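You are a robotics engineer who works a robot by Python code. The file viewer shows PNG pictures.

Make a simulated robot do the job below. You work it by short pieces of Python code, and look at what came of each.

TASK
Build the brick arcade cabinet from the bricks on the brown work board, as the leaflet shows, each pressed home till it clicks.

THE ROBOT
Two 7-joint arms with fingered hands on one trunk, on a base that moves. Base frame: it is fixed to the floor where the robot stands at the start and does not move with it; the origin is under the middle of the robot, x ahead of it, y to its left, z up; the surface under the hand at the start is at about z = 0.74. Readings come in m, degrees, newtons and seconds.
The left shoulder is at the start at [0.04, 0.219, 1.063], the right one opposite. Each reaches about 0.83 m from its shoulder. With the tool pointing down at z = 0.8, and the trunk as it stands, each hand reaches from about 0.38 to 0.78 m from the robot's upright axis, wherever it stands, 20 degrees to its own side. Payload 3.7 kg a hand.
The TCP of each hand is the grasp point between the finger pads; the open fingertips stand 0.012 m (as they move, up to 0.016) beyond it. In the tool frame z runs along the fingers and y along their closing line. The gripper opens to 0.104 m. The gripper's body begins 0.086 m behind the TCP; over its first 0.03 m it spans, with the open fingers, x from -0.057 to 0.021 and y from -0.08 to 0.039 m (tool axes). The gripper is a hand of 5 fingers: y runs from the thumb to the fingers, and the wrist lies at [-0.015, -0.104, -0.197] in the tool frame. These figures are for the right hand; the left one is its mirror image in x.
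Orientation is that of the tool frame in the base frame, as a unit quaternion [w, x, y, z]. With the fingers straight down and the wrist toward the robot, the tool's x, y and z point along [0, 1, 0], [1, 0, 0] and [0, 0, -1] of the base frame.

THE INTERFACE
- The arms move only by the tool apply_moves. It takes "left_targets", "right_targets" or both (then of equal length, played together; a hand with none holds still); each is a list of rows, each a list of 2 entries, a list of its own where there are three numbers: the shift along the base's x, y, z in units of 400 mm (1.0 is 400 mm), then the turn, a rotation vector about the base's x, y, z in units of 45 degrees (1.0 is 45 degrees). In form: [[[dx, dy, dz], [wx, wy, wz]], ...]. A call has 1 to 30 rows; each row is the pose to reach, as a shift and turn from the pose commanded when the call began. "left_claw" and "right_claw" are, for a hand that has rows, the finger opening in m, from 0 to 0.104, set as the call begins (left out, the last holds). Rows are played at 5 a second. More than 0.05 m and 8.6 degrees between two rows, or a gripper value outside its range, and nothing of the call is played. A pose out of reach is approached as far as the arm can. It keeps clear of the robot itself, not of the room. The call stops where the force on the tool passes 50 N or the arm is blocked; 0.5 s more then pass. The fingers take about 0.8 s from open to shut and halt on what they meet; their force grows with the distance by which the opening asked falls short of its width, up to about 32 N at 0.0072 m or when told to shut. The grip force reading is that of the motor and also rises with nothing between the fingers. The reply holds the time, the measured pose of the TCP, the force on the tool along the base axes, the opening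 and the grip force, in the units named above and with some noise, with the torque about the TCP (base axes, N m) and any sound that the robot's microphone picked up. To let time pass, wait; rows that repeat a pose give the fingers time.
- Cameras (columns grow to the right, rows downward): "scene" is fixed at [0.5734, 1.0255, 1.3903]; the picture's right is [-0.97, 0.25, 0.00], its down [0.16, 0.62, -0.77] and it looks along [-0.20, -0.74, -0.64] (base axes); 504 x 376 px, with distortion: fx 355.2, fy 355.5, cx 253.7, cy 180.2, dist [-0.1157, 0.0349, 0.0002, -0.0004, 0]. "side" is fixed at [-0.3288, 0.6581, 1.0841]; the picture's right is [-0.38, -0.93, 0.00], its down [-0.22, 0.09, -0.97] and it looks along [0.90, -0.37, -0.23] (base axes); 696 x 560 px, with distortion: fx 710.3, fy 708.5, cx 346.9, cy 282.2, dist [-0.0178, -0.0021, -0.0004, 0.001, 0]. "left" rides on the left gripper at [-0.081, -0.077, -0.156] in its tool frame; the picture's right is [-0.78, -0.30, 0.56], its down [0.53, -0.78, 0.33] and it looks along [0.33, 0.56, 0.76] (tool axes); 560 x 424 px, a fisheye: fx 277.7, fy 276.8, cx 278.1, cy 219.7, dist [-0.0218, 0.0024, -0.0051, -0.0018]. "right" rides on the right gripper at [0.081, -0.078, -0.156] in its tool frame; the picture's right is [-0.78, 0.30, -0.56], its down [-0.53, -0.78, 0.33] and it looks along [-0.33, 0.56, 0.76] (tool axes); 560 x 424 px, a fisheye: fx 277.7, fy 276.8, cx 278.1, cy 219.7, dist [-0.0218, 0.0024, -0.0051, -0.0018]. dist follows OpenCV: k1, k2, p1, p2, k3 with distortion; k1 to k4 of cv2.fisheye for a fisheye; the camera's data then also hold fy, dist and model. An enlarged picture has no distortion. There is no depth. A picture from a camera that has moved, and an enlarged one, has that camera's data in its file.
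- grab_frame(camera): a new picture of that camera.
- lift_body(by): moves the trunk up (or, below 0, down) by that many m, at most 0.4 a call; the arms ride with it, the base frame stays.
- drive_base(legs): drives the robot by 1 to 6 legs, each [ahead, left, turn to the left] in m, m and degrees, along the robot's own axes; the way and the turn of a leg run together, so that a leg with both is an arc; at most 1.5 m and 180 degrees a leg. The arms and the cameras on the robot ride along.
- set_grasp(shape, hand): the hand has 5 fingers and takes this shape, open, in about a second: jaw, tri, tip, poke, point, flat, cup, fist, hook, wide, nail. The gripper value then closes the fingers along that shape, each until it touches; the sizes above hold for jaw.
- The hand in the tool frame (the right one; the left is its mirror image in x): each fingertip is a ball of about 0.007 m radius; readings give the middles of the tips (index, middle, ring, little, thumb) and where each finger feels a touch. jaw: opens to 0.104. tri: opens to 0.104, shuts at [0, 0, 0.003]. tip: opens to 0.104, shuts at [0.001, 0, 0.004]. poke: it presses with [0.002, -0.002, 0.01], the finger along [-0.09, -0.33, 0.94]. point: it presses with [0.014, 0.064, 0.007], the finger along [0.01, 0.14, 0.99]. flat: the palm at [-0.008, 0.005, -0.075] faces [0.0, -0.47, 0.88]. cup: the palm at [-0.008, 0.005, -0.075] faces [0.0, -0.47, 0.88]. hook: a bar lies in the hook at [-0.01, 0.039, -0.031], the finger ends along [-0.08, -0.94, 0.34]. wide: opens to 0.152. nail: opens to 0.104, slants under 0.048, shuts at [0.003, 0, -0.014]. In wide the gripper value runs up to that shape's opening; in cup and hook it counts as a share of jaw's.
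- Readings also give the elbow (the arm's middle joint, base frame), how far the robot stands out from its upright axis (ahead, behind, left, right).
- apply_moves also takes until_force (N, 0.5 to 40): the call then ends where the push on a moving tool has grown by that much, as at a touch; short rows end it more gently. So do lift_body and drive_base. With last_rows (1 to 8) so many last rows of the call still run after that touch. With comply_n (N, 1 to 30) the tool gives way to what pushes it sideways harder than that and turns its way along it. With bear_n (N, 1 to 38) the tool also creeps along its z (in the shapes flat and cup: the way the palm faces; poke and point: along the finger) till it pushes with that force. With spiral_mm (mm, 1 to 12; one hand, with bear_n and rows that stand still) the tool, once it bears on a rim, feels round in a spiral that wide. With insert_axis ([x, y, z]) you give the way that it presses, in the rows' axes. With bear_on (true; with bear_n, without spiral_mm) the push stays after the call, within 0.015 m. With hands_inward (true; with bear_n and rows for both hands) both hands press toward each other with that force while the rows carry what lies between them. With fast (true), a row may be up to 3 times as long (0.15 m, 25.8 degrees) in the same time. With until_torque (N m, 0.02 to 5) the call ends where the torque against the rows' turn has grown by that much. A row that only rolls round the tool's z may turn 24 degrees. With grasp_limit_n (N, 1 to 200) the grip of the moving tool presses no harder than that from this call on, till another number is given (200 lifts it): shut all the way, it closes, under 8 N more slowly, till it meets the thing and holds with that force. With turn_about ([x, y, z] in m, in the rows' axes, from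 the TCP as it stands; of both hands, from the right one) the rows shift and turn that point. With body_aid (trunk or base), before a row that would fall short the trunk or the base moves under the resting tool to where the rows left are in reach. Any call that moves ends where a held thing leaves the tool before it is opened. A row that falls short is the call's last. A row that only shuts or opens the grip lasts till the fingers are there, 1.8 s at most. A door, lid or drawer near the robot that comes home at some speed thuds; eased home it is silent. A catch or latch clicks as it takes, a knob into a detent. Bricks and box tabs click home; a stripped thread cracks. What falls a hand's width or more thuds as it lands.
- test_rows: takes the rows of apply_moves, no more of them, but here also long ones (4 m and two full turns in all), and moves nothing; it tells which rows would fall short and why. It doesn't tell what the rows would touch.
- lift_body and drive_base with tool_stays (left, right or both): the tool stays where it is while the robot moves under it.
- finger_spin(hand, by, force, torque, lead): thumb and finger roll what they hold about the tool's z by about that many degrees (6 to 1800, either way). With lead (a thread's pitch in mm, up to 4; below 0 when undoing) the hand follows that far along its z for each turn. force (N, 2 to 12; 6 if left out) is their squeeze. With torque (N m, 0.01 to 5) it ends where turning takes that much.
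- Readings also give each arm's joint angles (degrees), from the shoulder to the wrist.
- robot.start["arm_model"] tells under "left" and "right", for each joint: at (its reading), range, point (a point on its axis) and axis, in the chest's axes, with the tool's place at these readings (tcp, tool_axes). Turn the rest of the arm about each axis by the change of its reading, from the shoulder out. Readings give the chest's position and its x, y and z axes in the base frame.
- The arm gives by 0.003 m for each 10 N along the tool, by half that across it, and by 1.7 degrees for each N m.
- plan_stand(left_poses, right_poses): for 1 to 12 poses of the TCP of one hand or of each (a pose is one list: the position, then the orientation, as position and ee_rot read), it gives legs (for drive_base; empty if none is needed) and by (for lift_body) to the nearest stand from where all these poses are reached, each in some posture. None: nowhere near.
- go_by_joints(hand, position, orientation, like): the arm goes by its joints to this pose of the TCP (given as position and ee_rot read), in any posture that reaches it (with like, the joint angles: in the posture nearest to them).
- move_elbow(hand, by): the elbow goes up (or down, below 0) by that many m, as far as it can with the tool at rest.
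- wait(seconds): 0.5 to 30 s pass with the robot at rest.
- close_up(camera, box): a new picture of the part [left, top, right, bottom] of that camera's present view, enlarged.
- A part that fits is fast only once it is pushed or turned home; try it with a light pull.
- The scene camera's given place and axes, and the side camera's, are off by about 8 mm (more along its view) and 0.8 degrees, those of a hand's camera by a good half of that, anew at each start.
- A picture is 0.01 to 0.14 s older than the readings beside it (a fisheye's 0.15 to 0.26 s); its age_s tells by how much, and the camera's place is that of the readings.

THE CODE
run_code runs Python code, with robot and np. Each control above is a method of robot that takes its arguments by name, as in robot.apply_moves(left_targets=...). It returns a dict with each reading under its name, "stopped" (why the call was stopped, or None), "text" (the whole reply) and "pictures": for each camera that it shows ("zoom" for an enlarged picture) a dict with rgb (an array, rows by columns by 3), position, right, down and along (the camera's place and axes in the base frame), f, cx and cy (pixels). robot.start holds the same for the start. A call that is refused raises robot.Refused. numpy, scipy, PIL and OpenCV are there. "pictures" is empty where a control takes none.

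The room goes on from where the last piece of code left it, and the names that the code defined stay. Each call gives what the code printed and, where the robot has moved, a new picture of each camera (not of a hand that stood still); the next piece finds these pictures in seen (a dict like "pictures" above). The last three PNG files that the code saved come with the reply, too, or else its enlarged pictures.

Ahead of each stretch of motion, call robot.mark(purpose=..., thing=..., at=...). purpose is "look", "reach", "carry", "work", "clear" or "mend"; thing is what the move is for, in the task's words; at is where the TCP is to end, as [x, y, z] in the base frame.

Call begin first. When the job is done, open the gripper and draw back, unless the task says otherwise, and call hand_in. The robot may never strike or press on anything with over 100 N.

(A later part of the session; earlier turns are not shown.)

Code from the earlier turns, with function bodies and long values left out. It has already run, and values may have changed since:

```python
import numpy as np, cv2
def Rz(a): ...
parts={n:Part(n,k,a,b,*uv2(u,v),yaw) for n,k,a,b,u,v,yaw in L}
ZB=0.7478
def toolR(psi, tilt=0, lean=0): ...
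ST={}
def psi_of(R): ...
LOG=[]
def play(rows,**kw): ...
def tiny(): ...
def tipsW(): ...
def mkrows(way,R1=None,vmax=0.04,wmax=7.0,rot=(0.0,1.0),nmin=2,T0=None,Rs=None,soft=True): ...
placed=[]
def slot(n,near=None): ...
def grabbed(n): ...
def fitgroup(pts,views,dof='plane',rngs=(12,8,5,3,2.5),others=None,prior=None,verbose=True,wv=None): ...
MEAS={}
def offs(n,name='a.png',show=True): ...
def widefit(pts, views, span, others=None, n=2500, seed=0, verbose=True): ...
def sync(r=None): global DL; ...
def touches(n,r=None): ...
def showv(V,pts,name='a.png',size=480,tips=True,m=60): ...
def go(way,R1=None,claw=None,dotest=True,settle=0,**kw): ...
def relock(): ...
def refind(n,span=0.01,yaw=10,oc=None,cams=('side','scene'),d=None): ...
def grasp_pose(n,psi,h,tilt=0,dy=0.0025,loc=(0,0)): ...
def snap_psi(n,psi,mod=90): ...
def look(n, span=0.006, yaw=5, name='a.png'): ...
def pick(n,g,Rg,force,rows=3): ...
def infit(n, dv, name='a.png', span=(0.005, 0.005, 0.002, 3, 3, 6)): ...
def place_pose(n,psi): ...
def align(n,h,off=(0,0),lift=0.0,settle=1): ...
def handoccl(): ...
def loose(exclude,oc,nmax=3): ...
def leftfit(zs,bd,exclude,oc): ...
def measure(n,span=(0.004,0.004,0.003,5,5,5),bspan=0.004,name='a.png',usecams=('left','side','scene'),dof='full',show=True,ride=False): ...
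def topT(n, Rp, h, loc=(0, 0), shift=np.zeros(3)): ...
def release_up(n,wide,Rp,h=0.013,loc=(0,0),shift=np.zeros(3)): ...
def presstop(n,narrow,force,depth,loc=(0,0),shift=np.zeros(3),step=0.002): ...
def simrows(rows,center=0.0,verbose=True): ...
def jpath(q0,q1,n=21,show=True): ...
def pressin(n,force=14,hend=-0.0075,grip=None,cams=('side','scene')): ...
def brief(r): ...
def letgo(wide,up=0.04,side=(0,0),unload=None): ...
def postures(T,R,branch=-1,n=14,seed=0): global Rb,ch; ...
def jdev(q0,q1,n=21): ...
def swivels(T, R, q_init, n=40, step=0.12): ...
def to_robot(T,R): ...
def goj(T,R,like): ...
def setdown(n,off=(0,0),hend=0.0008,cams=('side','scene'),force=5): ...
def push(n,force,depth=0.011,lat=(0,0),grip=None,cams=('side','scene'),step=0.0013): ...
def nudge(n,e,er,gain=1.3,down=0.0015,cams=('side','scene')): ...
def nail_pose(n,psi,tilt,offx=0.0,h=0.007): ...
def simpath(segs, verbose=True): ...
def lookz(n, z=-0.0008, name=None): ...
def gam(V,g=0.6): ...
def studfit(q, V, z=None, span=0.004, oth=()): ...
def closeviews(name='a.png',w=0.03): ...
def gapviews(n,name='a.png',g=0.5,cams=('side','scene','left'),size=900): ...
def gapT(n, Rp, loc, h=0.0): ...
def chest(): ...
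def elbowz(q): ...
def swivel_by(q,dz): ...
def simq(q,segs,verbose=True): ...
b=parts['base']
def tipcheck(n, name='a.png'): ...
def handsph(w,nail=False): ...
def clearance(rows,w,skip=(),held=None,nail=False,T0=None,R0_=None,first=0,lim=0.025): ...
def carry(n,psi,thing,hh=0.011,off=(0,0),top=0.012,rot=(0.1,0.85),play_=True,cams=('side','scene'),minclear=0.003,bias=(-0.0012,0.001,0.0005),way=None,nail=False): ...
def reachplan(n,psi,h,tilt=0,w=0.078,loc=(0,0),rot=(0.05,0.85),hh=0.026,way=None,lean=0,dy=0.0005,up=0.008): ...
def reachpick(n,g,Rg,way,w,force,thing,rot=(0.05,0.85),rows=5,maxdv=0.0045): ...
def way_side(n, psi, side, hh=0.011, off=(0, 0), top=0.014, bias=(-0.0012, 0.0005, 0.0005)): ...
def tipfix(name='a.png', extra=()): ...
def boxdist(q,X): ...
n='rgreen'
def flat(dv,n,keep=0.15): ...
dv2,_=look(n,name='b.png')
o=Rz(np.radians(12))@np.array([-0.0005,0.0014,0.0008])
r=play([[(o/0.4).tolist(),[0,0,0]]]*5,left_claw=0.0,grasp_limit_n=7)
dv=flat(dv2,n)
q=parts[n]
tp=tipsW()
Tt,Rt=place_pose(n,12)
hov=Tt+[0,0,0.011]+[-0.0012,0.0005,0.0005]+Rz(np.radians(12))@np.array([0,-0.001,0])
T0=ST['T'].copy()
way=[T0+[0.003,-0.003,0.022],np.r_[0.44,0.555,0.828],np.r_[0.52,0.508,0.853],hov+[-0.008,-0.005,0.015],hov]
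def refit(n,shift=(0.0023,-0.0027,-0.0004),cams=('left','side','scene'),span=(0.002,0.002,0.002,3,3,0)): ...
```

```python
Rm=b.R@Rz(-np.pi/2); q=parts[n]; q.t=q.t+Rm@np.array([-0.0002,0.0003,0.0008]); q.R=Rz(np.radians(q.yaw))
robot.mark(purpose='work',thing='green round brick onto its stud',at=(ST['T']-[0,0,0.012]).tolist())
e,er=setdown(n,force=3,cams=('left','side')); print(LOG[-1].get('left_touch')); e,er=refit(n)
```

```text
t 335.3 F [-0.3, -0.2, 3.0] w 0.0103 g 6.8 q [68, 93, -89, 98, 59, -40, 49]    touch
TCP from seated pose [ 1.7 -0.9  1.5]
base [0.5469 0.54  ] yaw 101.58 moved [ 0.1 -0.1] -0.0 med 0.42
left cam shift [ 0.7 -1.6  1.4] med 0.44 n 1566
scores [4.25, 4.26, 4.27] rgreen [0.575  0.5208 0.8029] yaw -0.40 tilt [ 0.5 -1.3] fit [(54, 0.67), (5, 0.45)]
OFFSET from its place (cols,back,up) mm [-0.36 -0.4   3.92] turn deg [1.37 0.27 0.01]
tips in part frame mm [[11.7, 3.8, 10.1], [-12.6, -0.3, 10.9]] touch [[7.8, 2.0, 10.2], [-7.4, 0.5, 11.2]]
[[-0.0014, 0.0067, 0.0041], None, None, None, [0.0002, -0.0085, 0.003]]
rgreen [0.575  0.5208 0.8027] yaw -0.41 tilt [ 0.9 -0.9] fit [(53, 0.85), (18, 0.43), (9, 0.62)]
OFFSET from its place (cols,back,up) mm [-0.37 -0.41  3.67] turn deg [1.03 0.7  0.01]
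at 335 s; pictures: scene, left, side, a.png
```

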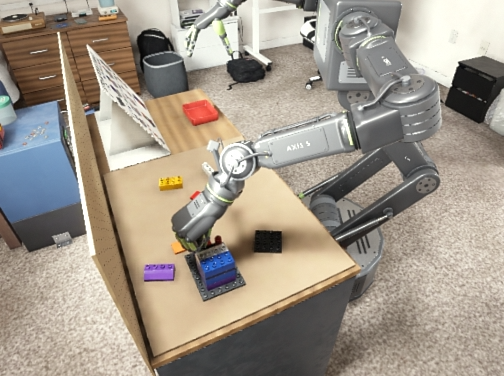

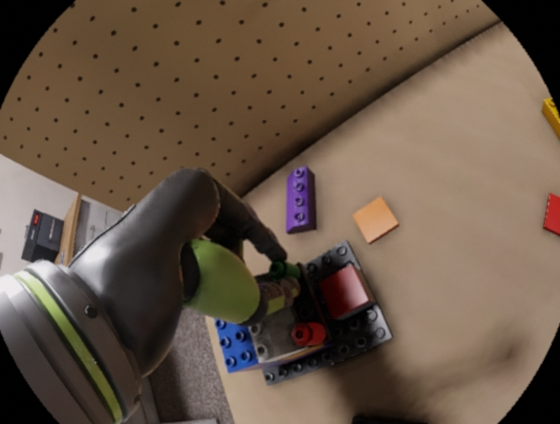

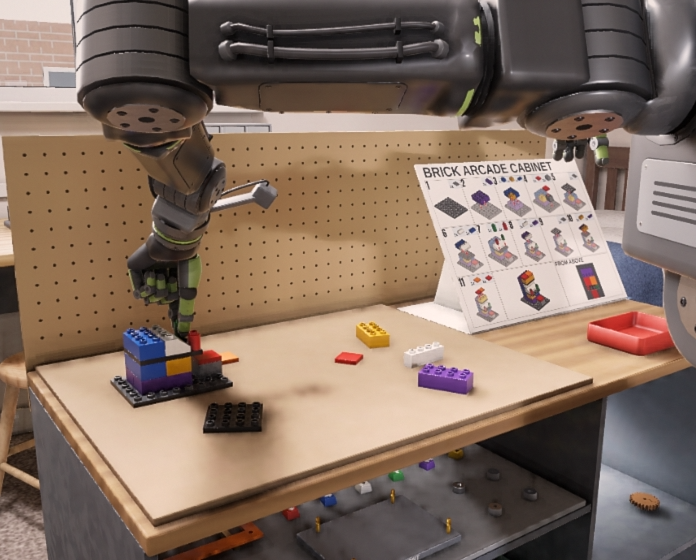

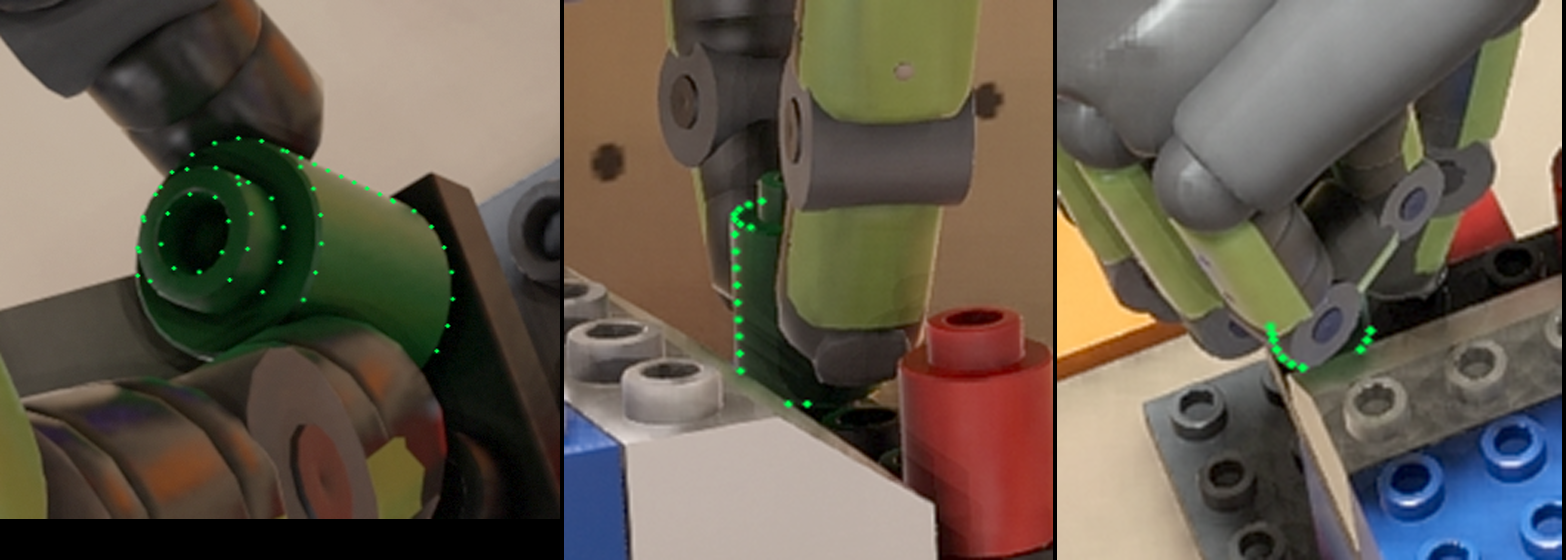

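```python
r=push(n,5,depth=0.009,lat=(0.0005,0.0008),step=0.0012,cams=('left','side')); print(r.get('left_touch')); e,er=refit(n)
```

```text
t 337.2 F [0.0, 0.6, 2.9] w 0.0097 g 6.5 q [67, 93, -89, 98, 59, -39, 49] stopped in row 7 (left hand): the force on the tool changed by as much as was asked; the c ['heard: click']  touch
base [0.547 0.54 ] yaw 101.62 moved [ 0. -0.] 0.0 med 0.41
left cam shift [ 1.9 -0.8 -0.5] med 0.47 n 1555
scores [4.35, 4.37, 4.36] rgreen [0.5751 0.5208 0.7995] yaw -0.38 tilt [0.1 0. ] fit [(54, 0.72), (11, 0.22)]
OFFSET from its place (cols,back,up) mm [-0.33 -0.48  0.52] turn deg [-0.02  0.11  0.  ]
tips in part frame mm [[10.6, 3.0, 11.7], [-13.6, -1.1, 12.6]] touch [[6.5, 1.2, 11.3], [-8.8, -1.3, 12.9]]
[[-0.0013, 0.0065, 0.0046], None, None, None, [-0.0006, -0.009, 0.003]]
rgreen [0.5752 0.5207 0.7995] yaw -0.38 tilt [-0.1  0.2] fit [(57, 0.9), (18, 0.29), (6, 0.74)]
OFFSET from its place (cols,back,up) mm [-0.27 -0.51  0.46] turn deg [-0.19 -0.01  0.  ]
at 337 s; pictures: scene, left, side, a.png
```

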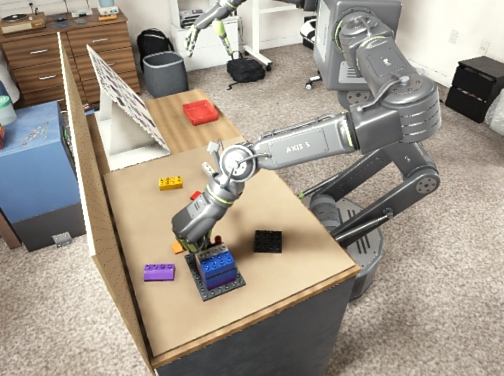

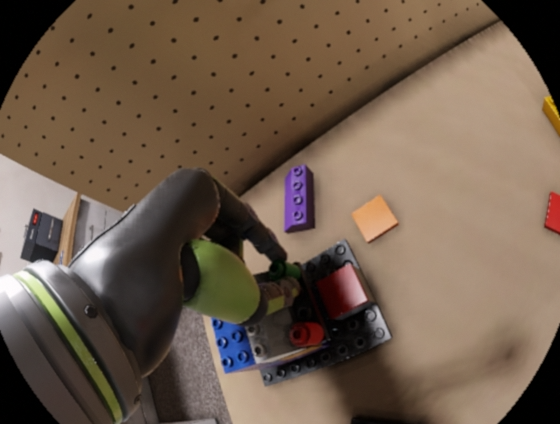

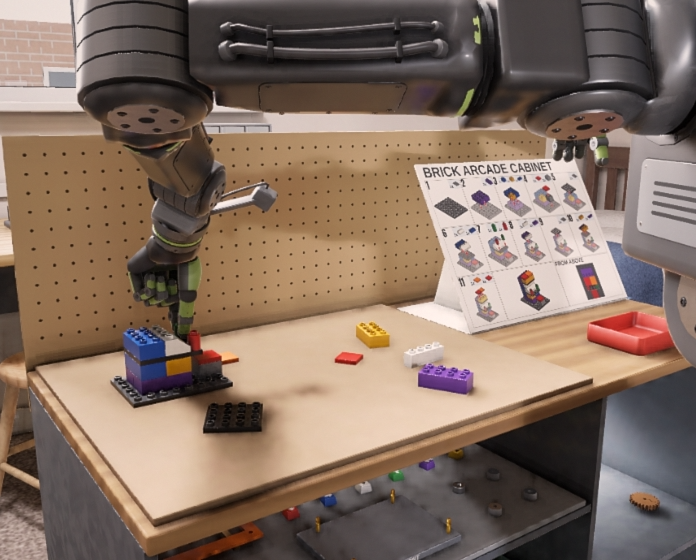

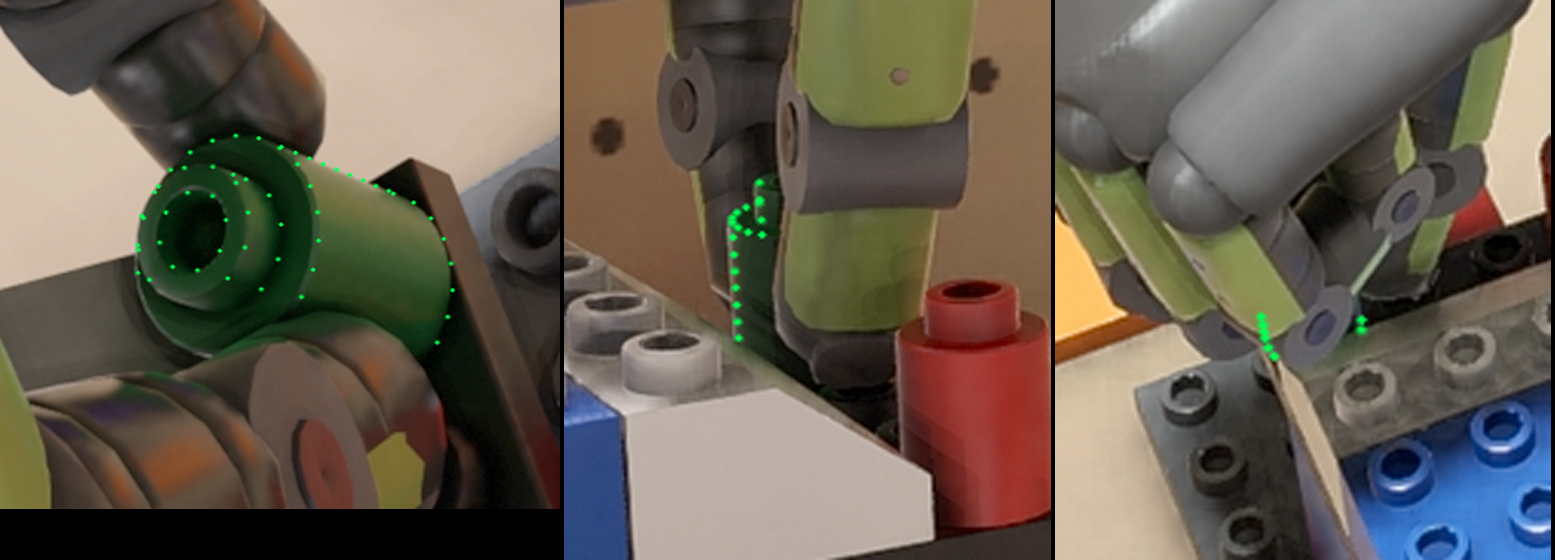

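```python
placed.append(n); relock()
robot.mark(purpose='clear',thing='green round brick',at=(ST['T']+[0,0,0.03]).tolist())
r=letgo(0.024,up=0.028,unload=0.0026); assert r['left_gripper_force']<1 and 'left_touch' not in r
n='p2'; refind(n)
for tilt in(0,8):
    g,Rg,way=reachplan(n,snap_psi(n,42),0.0115,tilt,up=0.002)
    simq(ST['left_joint angles'],[(way,Rg,dict(rot=(0.05,0.85))),([g],Rg,{}),([g+[0,0,0.05],slot(n)[0]+[0,0,0.03]],toolR(11.6,tilt),{})])
gapviews('rgreen',size=600,cams=('side','left'))
```

```text
t 337.9 F [0.3, 0.5, -1.0] w 0.0096 g 7.2 q [67, 93, -89, 98, 59, -39, 49]    touch
t 339.4 F [0.1, 0.3, 0.2] w 0.0254 g 0.0 q [69, 95, -85, 100, 63, -44, 45]    
p2 [0.4125 0.2168 0.7478] yaw 42.50 tilt [0. 0.] fit [(363, 0.37)]
   moved [ 0.1 -0.1] 0.2
clearance mm (row): {'rred': (np.float64(12.8), 0), 'p2': (np.float64(14.8), 15)}
   16 rows; end q [  66.   47.  -98.  134.   39. -114.  143.] elbow [0.38 0.44 1.03] err 0.0053 j6 max -44 max step 12.0
   6 rows; end q [  64.   46. -101.  131.   35. -111.  144.] elbow [0.38 0.44 1.02] err 0.0 j6 max -111 max step 1.0
clearance mm (row): {'p2': (np.float64(6.5), 2)}
   16 rows; end q [  66.   47.  -98.  134.   39. -114.  143.] elbow [0.38 0.44 1.03] err 0.0053 j6 max -44 max step 12.0
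   6 rows; end q [  64.   46. -101.  131.   35. -111.  144.] elbow [0.38 0.44 1.02] err 0.0 j6 max -111 max step 1.0
   17 rows; end q [ 78. 102. -96.  98.  69. -40.  35.] elbow [0.16 0.6  1.13] err 0.0026 j6 max -40 max step 12.0
clearance mm (row): {'rred': (np.float64(12.8), 0), 'p2': (np.float64(14.8), 15)}
   16 rows; end q [  73.   42. -104.  129.   50. -114.  143.] elbow [0.4  0.42 1.05] err 0.0088 j6 max -44 max step 12.0
   6 rows; end q [  71.   42. -106.  126.   46. -111.  143.] elbow [0.4  0.41 1.04] err 0.0 j6 max -111 max step 1.0
clearance mm (row): {'p2': (np.float64(6.5), 2)}
   16 rows; end q [  73.   42. -104.  129.   50. -114.  143.] elbow [0.4  0.42 1.05] err 0.0088 j6 max -44 max step 12.0
   6 rows; end q [  71.   42. -106.  126.   46. -111.  143.] elbow [0.4  0.41 1.04] err 0.0 j6 max -111 max step 1.0
   17 rows; end q [  91.  100. -106.  102.   56.  -48.   40.] elbow [0.16 0.6  1.12] err 0.0015 j6 max -48 max step 11.0
at 339 s; pictures: scene, left, side, a.png
```

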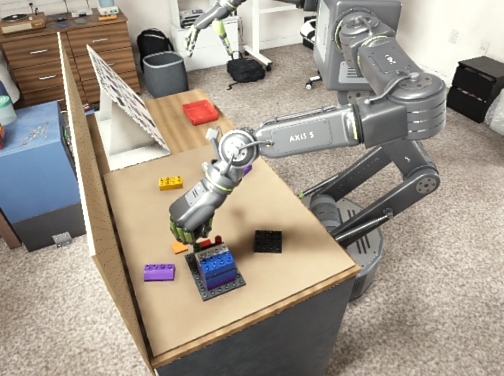

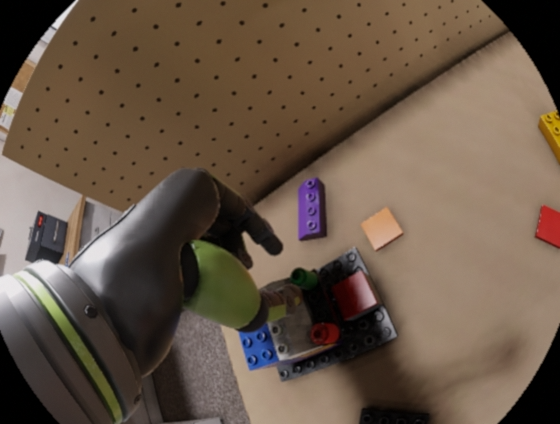

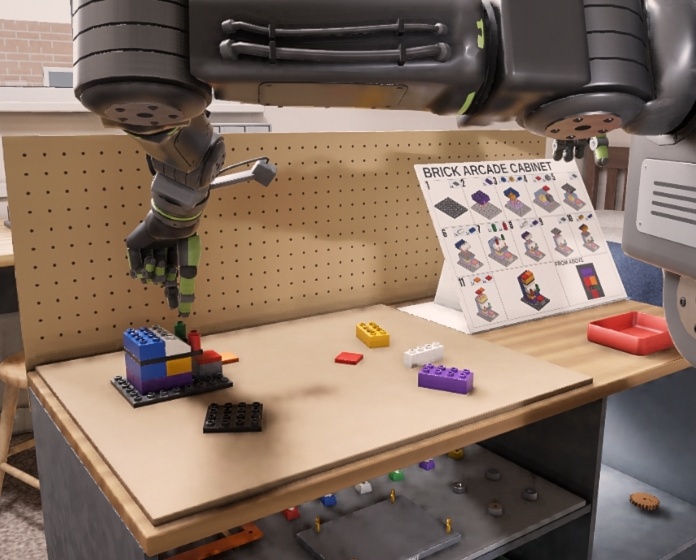

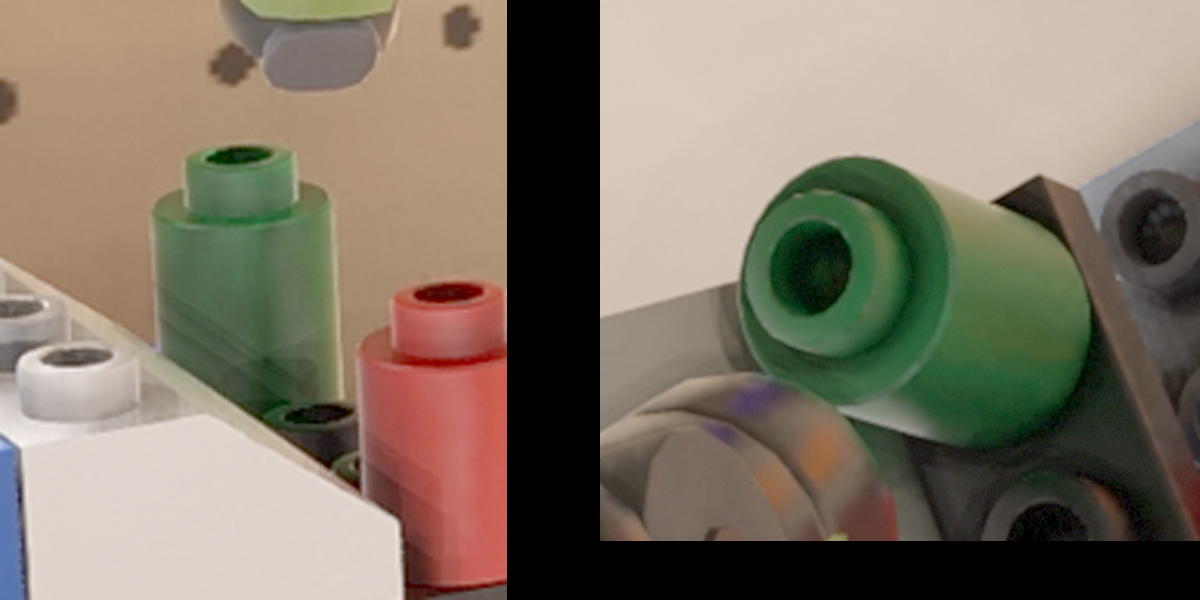

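```python
for tilt in(-8,-14):
    g,Rg,way=reachplan(n,snap_psi(n,42),0.012,tilt,up=0.002)
    print(robot.test_rows(left_targets=mkrows(way+[g],Rg,rot=(0.05,0.8)))['text'][:150])
    simq(ST['left_joint angles'],[(way,Rg,dict(rot=(0.05,0.85))),([g],Rg,{}),([g+[0.03,0.05,0.04],slot(n)[0]+[0,0,0.03]],toolR(11.6,tilt),{})])
tiny()
```

```text
clearance mm (row): {'rred': (np.float64(12.8), 0), 'p2': (np.float64(15.1), 15)}
   16 rows; end q [  59.   51.  -94.  138.   28. -112.  143.] elbow [0.36 0.47 1.01] err 0.0 j6 max -44 max step 12.0
   6 rows; end q [  56.   51.  -96.  135.   24. -109.  144.] elbow [0.35 0.46 1.  ] err 0.0 j6 max -109 max step 1.0
clearance mm (row): {'p2': (np.float64(6.0), 5)}
every row is in reach
left fingertips at the last pose, as now bent (base frame): [[0.425, 0.234, 0.761], [0.396, 0.229, 0.811], [0.383, 0.24, 0.818],
   16 rows; end q [  59.   51.  -94.  138.   28. -112.  143.] elbow [0.36 0.47 1.01] err 0.0 j6 max -44 max step 12.0
   6 rows; end q [  56.   51.  -96.  135.   24. -109.  144.] elbow [0.35 0.46 1.  ] err 0.0 j6 max -109 max step 1.0
   17 rows; end q [ 65. 103. -87.  94.  86. -31.  25.] elbow [0.16 0.6  1.15] err 0.0 j6 max -31 max step 15.0
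clearance mm (row): {'rred': (np.float64(12.8), 0), 'p2': (np.float64(15.1), 15)}
   16 rows; end q [  57.   54.  -96.  141.   21. -109.  147.] elbow [0.35 0.48 1.01] err 0.0013 j6 max -44 max step 13.0
   6 rows; end q [  55.   53.  -98.  137.   17. -106.  148.] elbow [0.34 0.48 1.01] err 0.0 j6 max -106 max step 1.0
clearance mm (row): {'p2': (np.float64(4.7), 5)}
every row is in reach
left fingertips at the last pose, as now bent (base frame): [[0.425, 0.234, 0.761], [0.393, 0.233, 0.809], [0.379, 0.244, 0.814]
   16 rows; end q [  57.   54.  -96.  141.   21. -109.  147.] elbow [0.35 0.48 1.01] err 0.0013 j6 max -44 max step 13.0
   6 rows; end q [  55.   53.  -98.  137.   17. -106.  148.] elbow [0.34 0.48 1.01] err 0.0 j6 max -106 max step 1.0
   17 rows; end q [ 63. 103. -87.  91. 103. -28.  13.] elbow [0.16 0.6  1.15] err 0.0 j6 max -27 max step 19.0
at 339 s; pictures: scene, side, z.png
```

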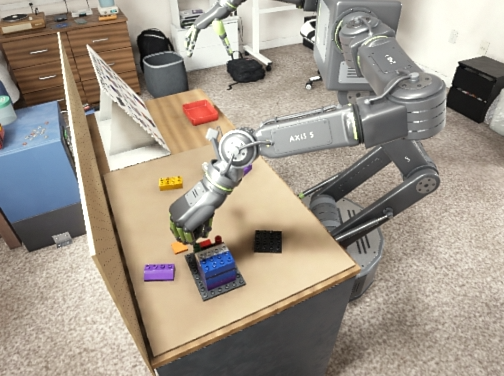

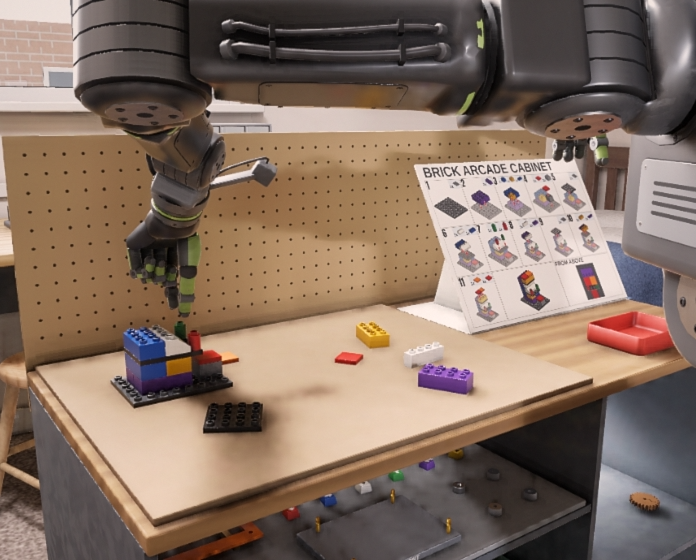

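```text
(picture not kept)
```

```python
g,Rg=grasp_pose(n,snap_psi(n,42),0.012,tilt=-8,dy=0.0005); hov=g+[0,0,0.025]; T0=ST['T'].copy()
way=[T0+[-0.015,-0.045,0.002],hov+[0.035,0.06,0.02],hov]
rows=mkrows(way,Rg,rot=(0.05,0.9)); clearance(rows,0.078); simrows(rows)
def reachpick(n,g,Rg,way,w,force,thing,rot=(0.05,0.85),rows=5,maxdv=0.0045):
    robot.mark(purpose='reach',thing=thing,at=g.tolist())
    kw={} if w is None or abs(w-ST['left_grip_width'])<0.004 else dict(claw=w)
    r=go(way,Rg,rot=rot,settle=2,**kw)
    dv,dyaw=look(n,name='b.png'); dv=flat(dv,n,0.4); print(dv*1000)
    if np.abs(dv).max()>maxdv or abs(dyaw)>2.5: raise RuntimeError('check the look')
    r=pick(n,g+dv,Rg,force,rows=rows); infit(n,dv); return r
r=reachpick(n,g,Rg,way,0.078,10,'purple 2x4',rot=(0.05,0.9))
```

```text
clearance mm (row): {'p2': (np.float64(12.1), 10), 'rred': (np.float64(12.9), 0)}
elbow z [1.13, 1.13, 1.13, 1.13, 1.12, 1.12, 1.1, 1.08, 1.06, 1.04, 1.02, 1.02, 1.01, 1.01, 1.01] end [  58.   51.  -93.  139.   28. -113.  143.] maxerr 0.0
t 342.9 F [0.3, 0.1, -0.1] w 0.0791 g 0.1 q [57, 52, -93, 139, 27, -113, 143]    
   T [0.4123 0.2189 0.787 ] err mm [-0.2  1.4 -1.2] roterr [ 0.2   0.02 -0.21] elbow [0.3519, 0.4668, 1.0089]
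fixed cams: moved [-0.1 -0. ] -0.2 med 0.44
hand cam: part seen at [-0.   0.4 -1. ] -0.1 med 0.44
[-0.08183814  0.10883573 -0.39346184]
t 344.2 F [-0.1, 0.2, -0.5] w 0.0791 g 0.0 q [54, 51, -95, 136, 23, -111, 144]    
   T [0.4119 0.2183 0.7635] err mm [-0.6  0.7  0.6] roterr [0.14 0.1  0.31] elbow [0.3466, 0.4684, 1.003]
t 346.2 F [-0.1, -0.4, 0.4] w 0.0595 g 9.9 q [54, 51, -95, 136, 23, -111, 144]    touch
[-0.0011, 0.0364, 0.0036] [0.0004, -0.0372, 0.0019]
p2 [0.4124 0.2175 0.747 ] yaw 42.07 tilt [-0.7  0.2] fit [(302, 0.44)]
tips in part frame mm [[36.4, -0.4, 13.1], [-37.2, 0.4, 15.0]] touch [[31.8, -0.7, 12.8], [-32.0, 0.1, 14.1]]
at 346 s; pictures: scene, left, side, b.png, a.png
```

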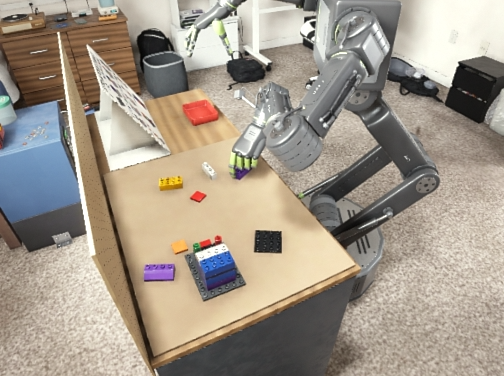

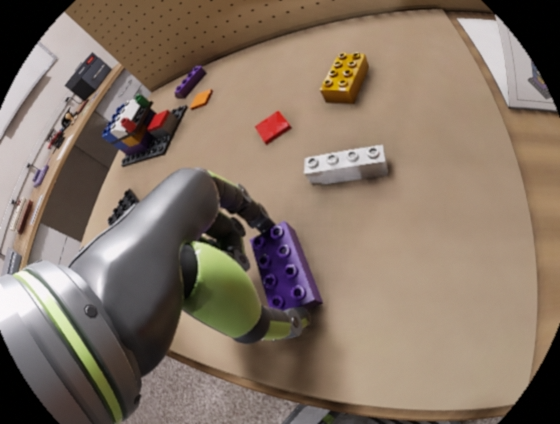

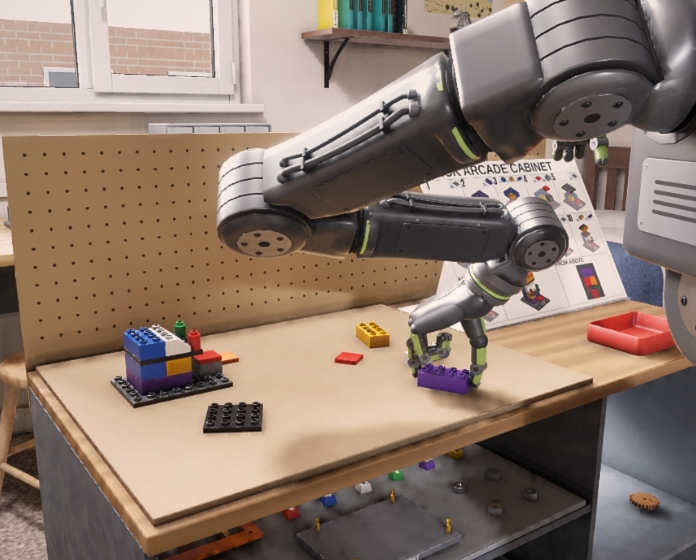

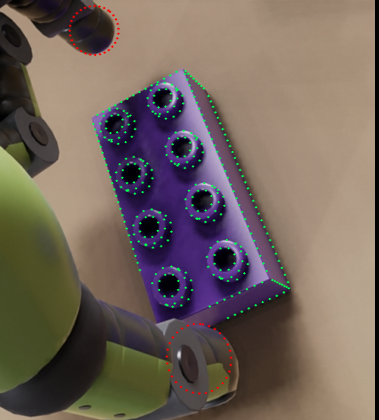

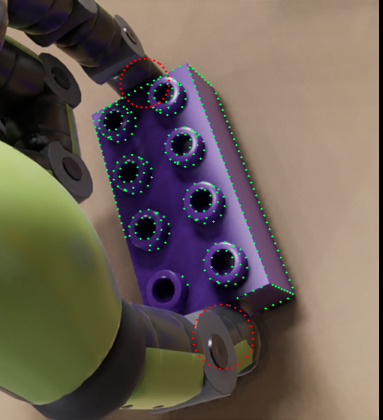

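```python
Tt,Rt=place_pose(n,b.yaw-90); hov=Tt+[0,0,0.011]+[-0.0015,0.001,0.0005]; T0=ST['T'].copy()
way=[T0+[0.004,0.012,0.016],T0+0.35*(hov-T0)+[0,0,0.02],hov+[-0.025,-0.09,0.014],hov+[-0.003,-0.015,0.009],hov]
e,er=carry(n,b.yaw-90,'purple 2x4',way=way,rot=(0.03,0.8)); touches(n)
```

```text
clearance mm (row): {'held-blueB': (np.float64(7.6), 16), 'held-wslope': (np.float64(8.9), 16), 'blueB': (np.float64(13.8), 16), 'held-rred': (np.float64(19.2), 11), 'held-rgreen': (np.float64(19.6), 11), 'wslope': (np.float64(22.0), 13)}
elbow z [1.0, 1.01, 1.03, 1.06, 1.09, 1.11, 1.13, 1.14, 1.15, 1.16, 1.16, 1.16, 1.16, 1.15, 1.15, 1.15, 1.15] end [ 62. 103. -85.  95.  85. -31.  26.] maxerr 0.0
t 350.1 F [0.1, -0.3, 0.2] w 0.0594 g 10.1 q [61, 104, -84, 96, 85, -31, 27]    touch
   T [0.5388 0.5727 0.8455] err mm [-0.1 -0.3 -0.9] roterr [-0.17 -0.01  0.03] elbow [0.153, 0.5954, 1.1563]
base [0.5468 0.5397] yaw 101.49 moved [-0.2 -0.2] -0.1 med 0.46
scores [4.44, 4.45, 4.45] p2 [0.5404 0.5712 0.829 ] yaw 11.54 tilt [ 0.5 -0.7] fit [(194, 0.32), (83, 0.47)]
OFFSET from its place (cols,back,up) mm [-1.000e-02  1.600e-01  1.082e+01] turn deg [0.77 0.39 0.05]
tips in part frame mm [[35.0, 0.9, 13.1], [-38.6, 1.5, 14.5]] touch [[29.9, 0.6, 12.7], [-33.5, 0.9, 13.6]]
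at 350 s; pictures: scene, left, side, a.png
```

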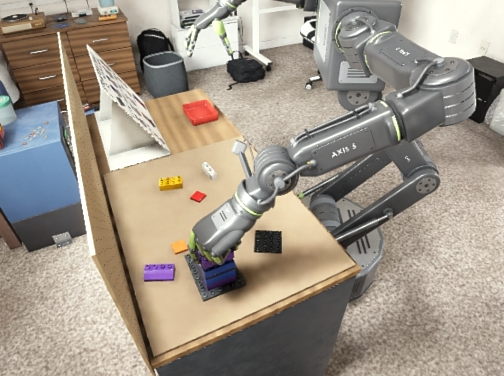

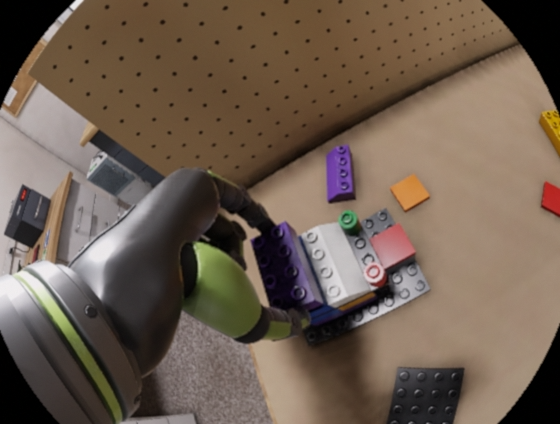

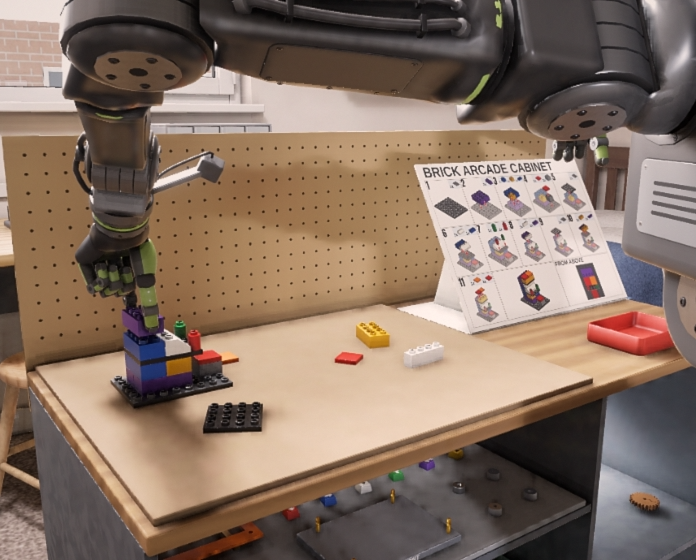

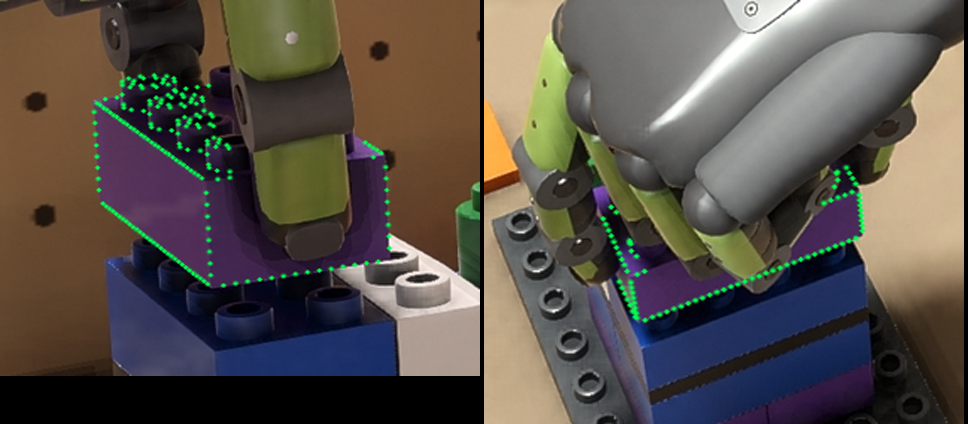

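```python
def seatit(n,thing,force=22,depth=0.020,grip=18,cams=('side','scene'),off=(0,0)):
    robot.mark(purpose='work',thing=thing,at=(ST['T']-[0,0,0.011]).tolist())
    e,er=setdown(n,cams=cams,off=off)
    if np.abs(e[:2]).max()>0.0006 or e[2]>0.0040 or np.abs(er).max()>1.6: print('NOT pressed'); return False
    r=push(n,force,depth=depth,grip=grip,step=0.0017,cams=cams); print(r['left_wrist_torque']); return 'click' in r['text']
ok=seatit(n,'purple 2x4 onto the blue brick')
```

```text
t 352.1 F [0.9, -1.2, 3.4] w 0.0594 g 9.5 q [61, 103, -85, 95, 86, -29, 26]    touch
TCP from seated pose [ 1.6 -0.6  2.2]
base [0.5478 0.54  ] yaw 102.29 moved [1.1 0.2] 0.8 med 0.45
scores [4.47, 4.47, 4.47] p2 [0.541  0.5714 0.8218] yaw 12.19 tilt [0.1 0.1] fit [(195, 0.31), (74, 0.47)]
OFFSET from its place (cols,back,up) mm [-0.01  0.17  3.58] turn deg [-0.03  0.14 -0.1 ]
tips in part frame mm [[34.9, -0.2, 11.5], [-37.8, 1.0, 13.2]] touch [[32.1, 0.4, 11.7], [-32.0, 0.4, 12.5]]
t 354.8 F [-3.3, -0.5, 23.8] w 0.0552 g 18.0 q [60, 102, -86, 93, 86, -26, 26]  ['heard: click']  touch
base [0.5479 0.54  ] yaw 102.30 moved [0. 0.] 0.0 med 0.47
scores [3.74, 3.74, 3.74] p2 [0.5411 0.5714 0.8182] yaw 12.20 tilt [ 0. -0.] fit [(185, 0.19), (60, 0.32)]
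OFFSET from its place (cols,back,up) mm [ 0.11  0.16 -0.  ] turn deg [ 0.01  0.   -0.11]
tips in part frame mm [[33.4, -0.4, 7.0], [-38.2, 0.1, 8.9]] touch [[30.1, 0.5, 6.7], [-34.2, -0.9, 8.0]]
[-0.01, 0.07, -0.06]
at 355 s; pictures: scene, left, side, a.png
```

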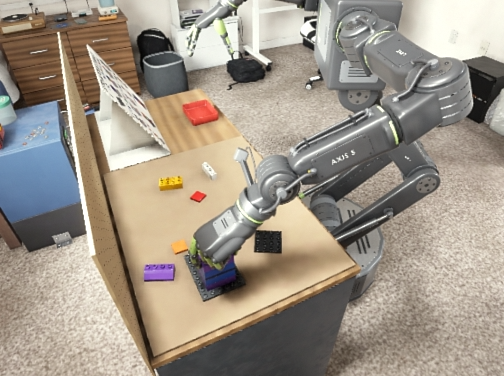

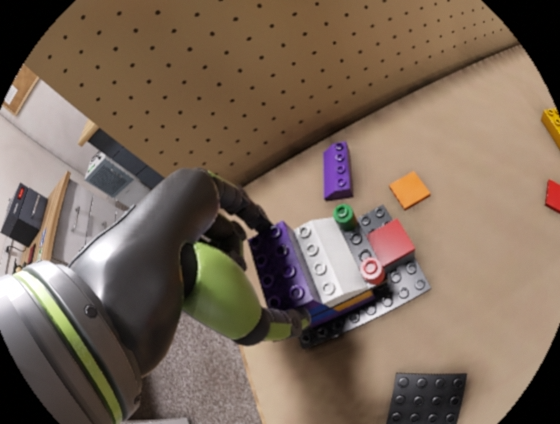

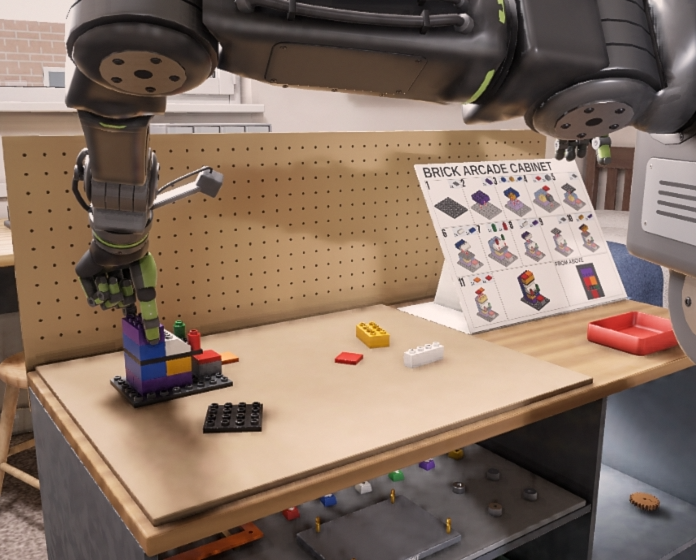

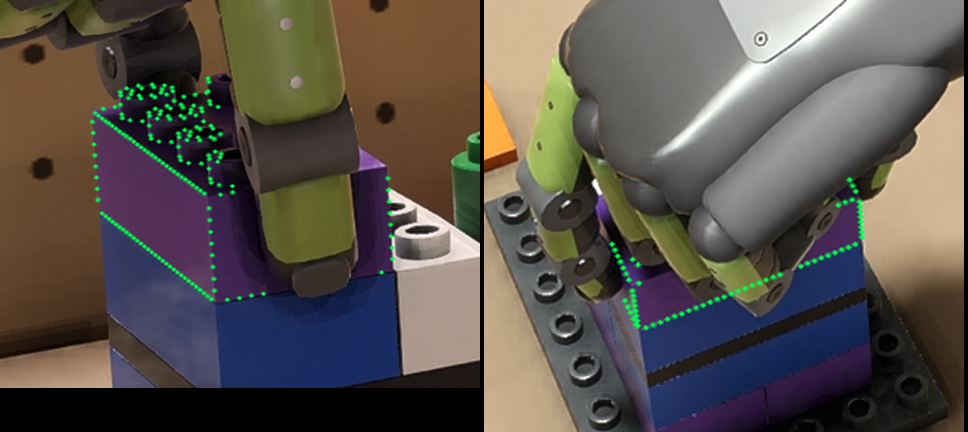

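```python
placed.append(n); relock()
robot.mark(purpose='clear',thing='purple 2x4',at=(ST['T']+[0,0,0.035]).tolist())
r=letgo(0.078,up=0.03,unload=0.0115); assert r['left_gripper_force']<1 and 'left_touch' not in r
n='w14'; refind(n)
for tilt in(-8,0,8):
    g,Rg,way=reachplan(n,snap_psi(n,-72),0.0115,tilt,up=0.002)
    simq(ST['left_joint angles'],[(way,Rg,dict(rot=(0.05,0.85))),([g],Rg,{}),([g+[0.0,0.05,0.04],slot(n)[0]+[0,0,0.03]],toolR(12,tilt),{})])
tiny()
```

```text
t 355.6 F [-1.1, -0.4, 6.9] w 0.0551 g 18.0 q [60, 102, -86, 94, 86, -27, 26]    touch
t 357.1 F [-0.2, -0.3, -0.6] w 0.0778 g 0.1 q [62, 104, -83, 96, 87, -33, 25]    
w14 [0.5048 0.1979 0.7478] yaw 107.39 tilt [0. 0.] fit [(230, 0.28), (232, 0.41)]
   moved [-0.  -0.2] -0.0
clearance mm (row): {'p2': (np.float64(8.3), 1), 'w14': (np.float64(14.7), 18)}
   21 rows; end q [ 64.  65. -83. 101. 102. -46. -32.] elbow [0.32 0.52 1.06] err 0.0 j6 max -33 max step 8.0
   6 rows; end q [ 61.  63. -84.  99. 102. -43. -34.] elbow [0.33 0.51 1.05] err 0.0 j6 max -43 max step 1.0
clearance mm (row): {'w14': (np.float64(6.5), 2)}
   21 rows; end q [ 64.  65. -83. 101. 102. -46. -32.] elbow [0.32 0.52 1.06] err 0.0 j6 max -33 max step 8.0
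   6 rows; end q [ 61.  63. -84.  99. 102. -43. -34.] elbow [0.33 0.51 1.05] err 0.0 j6 max -43 max step 1.0
   19 rows; end q [ 63. 101. -84.  98.  79. -33.  34.] elbow [0.16 0.6  1.15] err 0.0 j6 max -32 max step 7.0
clearance mm (row): {'p2': (np.float64(8.3), 1), 'w14': (np.float64(14.7), 18)}
   21 rows; end q [ 63.  67. -83. 108.  89. -41. -24.] elbow [0.32 0.53 1.06] err 0.0 j6 max -32 max step 7.0
   6 rows; end q [ 60.  66. -84. 106.  88. -38. -26.] elbow [0.32 0.52 1.05] err 0.0 j6 max -38 max step 1.0
clearance mm (row): {'w14': (np.float64(6.5), 2)}
   21 rows; end q [ 63.  67. -83. 108.  89. -41. -24.] elbow [0.32 0.53 1.06] err 0.0 j6 max -32 max step 7.0
   6 rows; end q [ 60.  66. -84. 106.  88. -38. -26.] elbow [0.32 0.52 1.05] err 0.0 j6 max -38 max step 1.0
   19 rows; end q [ 63. 100. -82. 101.  65. -40.  43.] elbow [0.17 0.6  1.14] err 0.0 j6 max -35 max step 7.0
clearance mm (row): {'p2': (np.float64(8.3), 1), 'w14': (np.float64(14.7), 18)}
   21 rows; end q [ 60.  68. -82. 114.  73. -39. -15.] elbow [0.31 0.53 1.06] err 0.0 j6 max -31 max step 7.0
   6 rows; end q [ 58.  67. -83. 112.  71. -36. -15.] elbow [0.31 0.53 1.05] err 0.0 j6 max -36 max step 1.0
clearance mm (row): {'w14': (np.float64(6.5), 2)}
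   21 rows; end q [ 60.  68. -82. 114.  73. -39. -15.] elbow [0.31 0.53 1.06] err 0.0 j6 max -31 max step 7.0
   6 rows; end q [ 58.  67. -83. 112.  71. -36. -15.] elbow [0.31 0.53 1.05] err 0.0 j6 max -36 max step 1.0
   19 rows; end q [ 60.  98. -78. 104.  55. -48.  49.] elbow [0.18 0.59 1.14] err 0.0 j6 max -36 max step 7.0
at 357 s; pictures: scene, left, side, z.png
```

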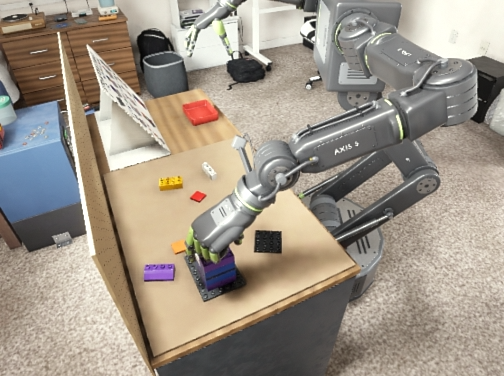

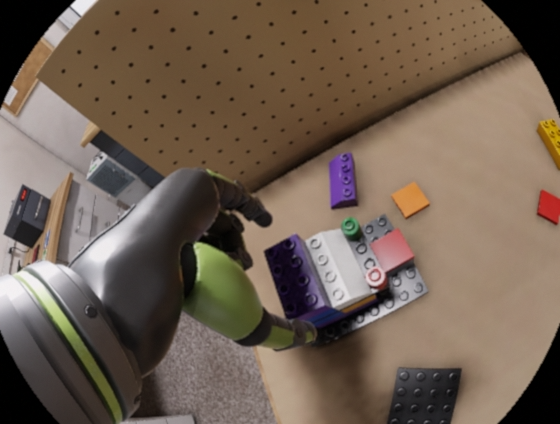

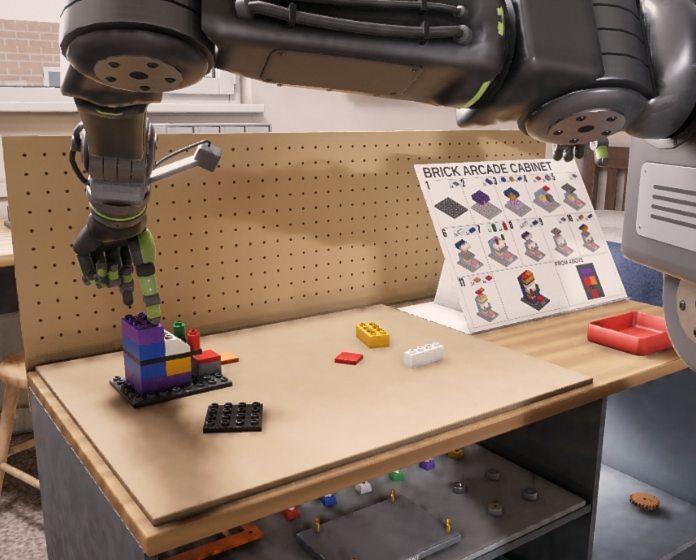

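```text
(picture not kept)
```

```python
g,Rg,way=reachplan(n,snap_psi(n,-72),0.0115,6,up=0.004)
r=reachpick(n,g,Rg,way,None,10,'white 1x4')
```

```text
clearance mm (row): {'p2': (np.float64(9.1), 1), 'w14': (np.float64(14.7), 18)}
   21 rows; end q [ 61.  68. -82. 113.  77. -40. -17.] elbow [0.31 0.53 1.06] err 0.0 j6 max -32 max step 7.0
   6 rows; end q [ 58.  67. -83. 110.  75. -36. -18.] elbow [0.31 0.53 1.05] err 0.0 j6 max -36 max step 1.0
clearance mm (row): {'w14': (np.float64(6.5), 2)}
t 361.8 F [1.1, 0.3, 0.3] w 0.0778 g 0.0 q [62, 68, -83, 113, 77, -39, -17]    
   T [0.5062 0.1954 0.7911] err mm [ 1.6 -1.9  2.3] roterr [-0.15  0.2  -0.09] elbow [0.3111, 0.5321, 1.0641]
fixed cams: moved [ 0.1 -0. ] -0.1 med 0.46
hand cam: part seen at [0.7 0.4 1.3] 0.1 med 0.35
[1.16718761 0.24595415 0.51779129]
t 363.4 F [-0.3, 0.3, -0.3] w 0.0778 g 0.0 q [58, 67, -84, 111, 75, -36, -18]    
   T [0.5062 0.1986 0.7616] err mm [ 0.4  1.1 -1.7] roterr [-0.06  0.16 -0.11] elbow [0.3093, 0.5286, 1.054]
t 365.6 F [0.1, 0.1, 0.4] w 0.0588 g 9.8 q [58, 67, -84, 111, 75, -36, -18]    touch
[0.0, 0.035, 0.0039] [-0.0006, -0.0376, 0.003]
w14 [0.5056 0.1998 0.7482] yaw 107.43 tilt [1.8 0.4] fit [(172, 0.56)]
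tips in part frame mm [[-36.3, -0.0, 9.9], [36.3, 0.5, 10.5]] touch [[-32.3, -0.1, 9.7], [32.0, 0.2, 10.5]]
at 366 s; pictures: scene, left, side, b.png, a.png
```

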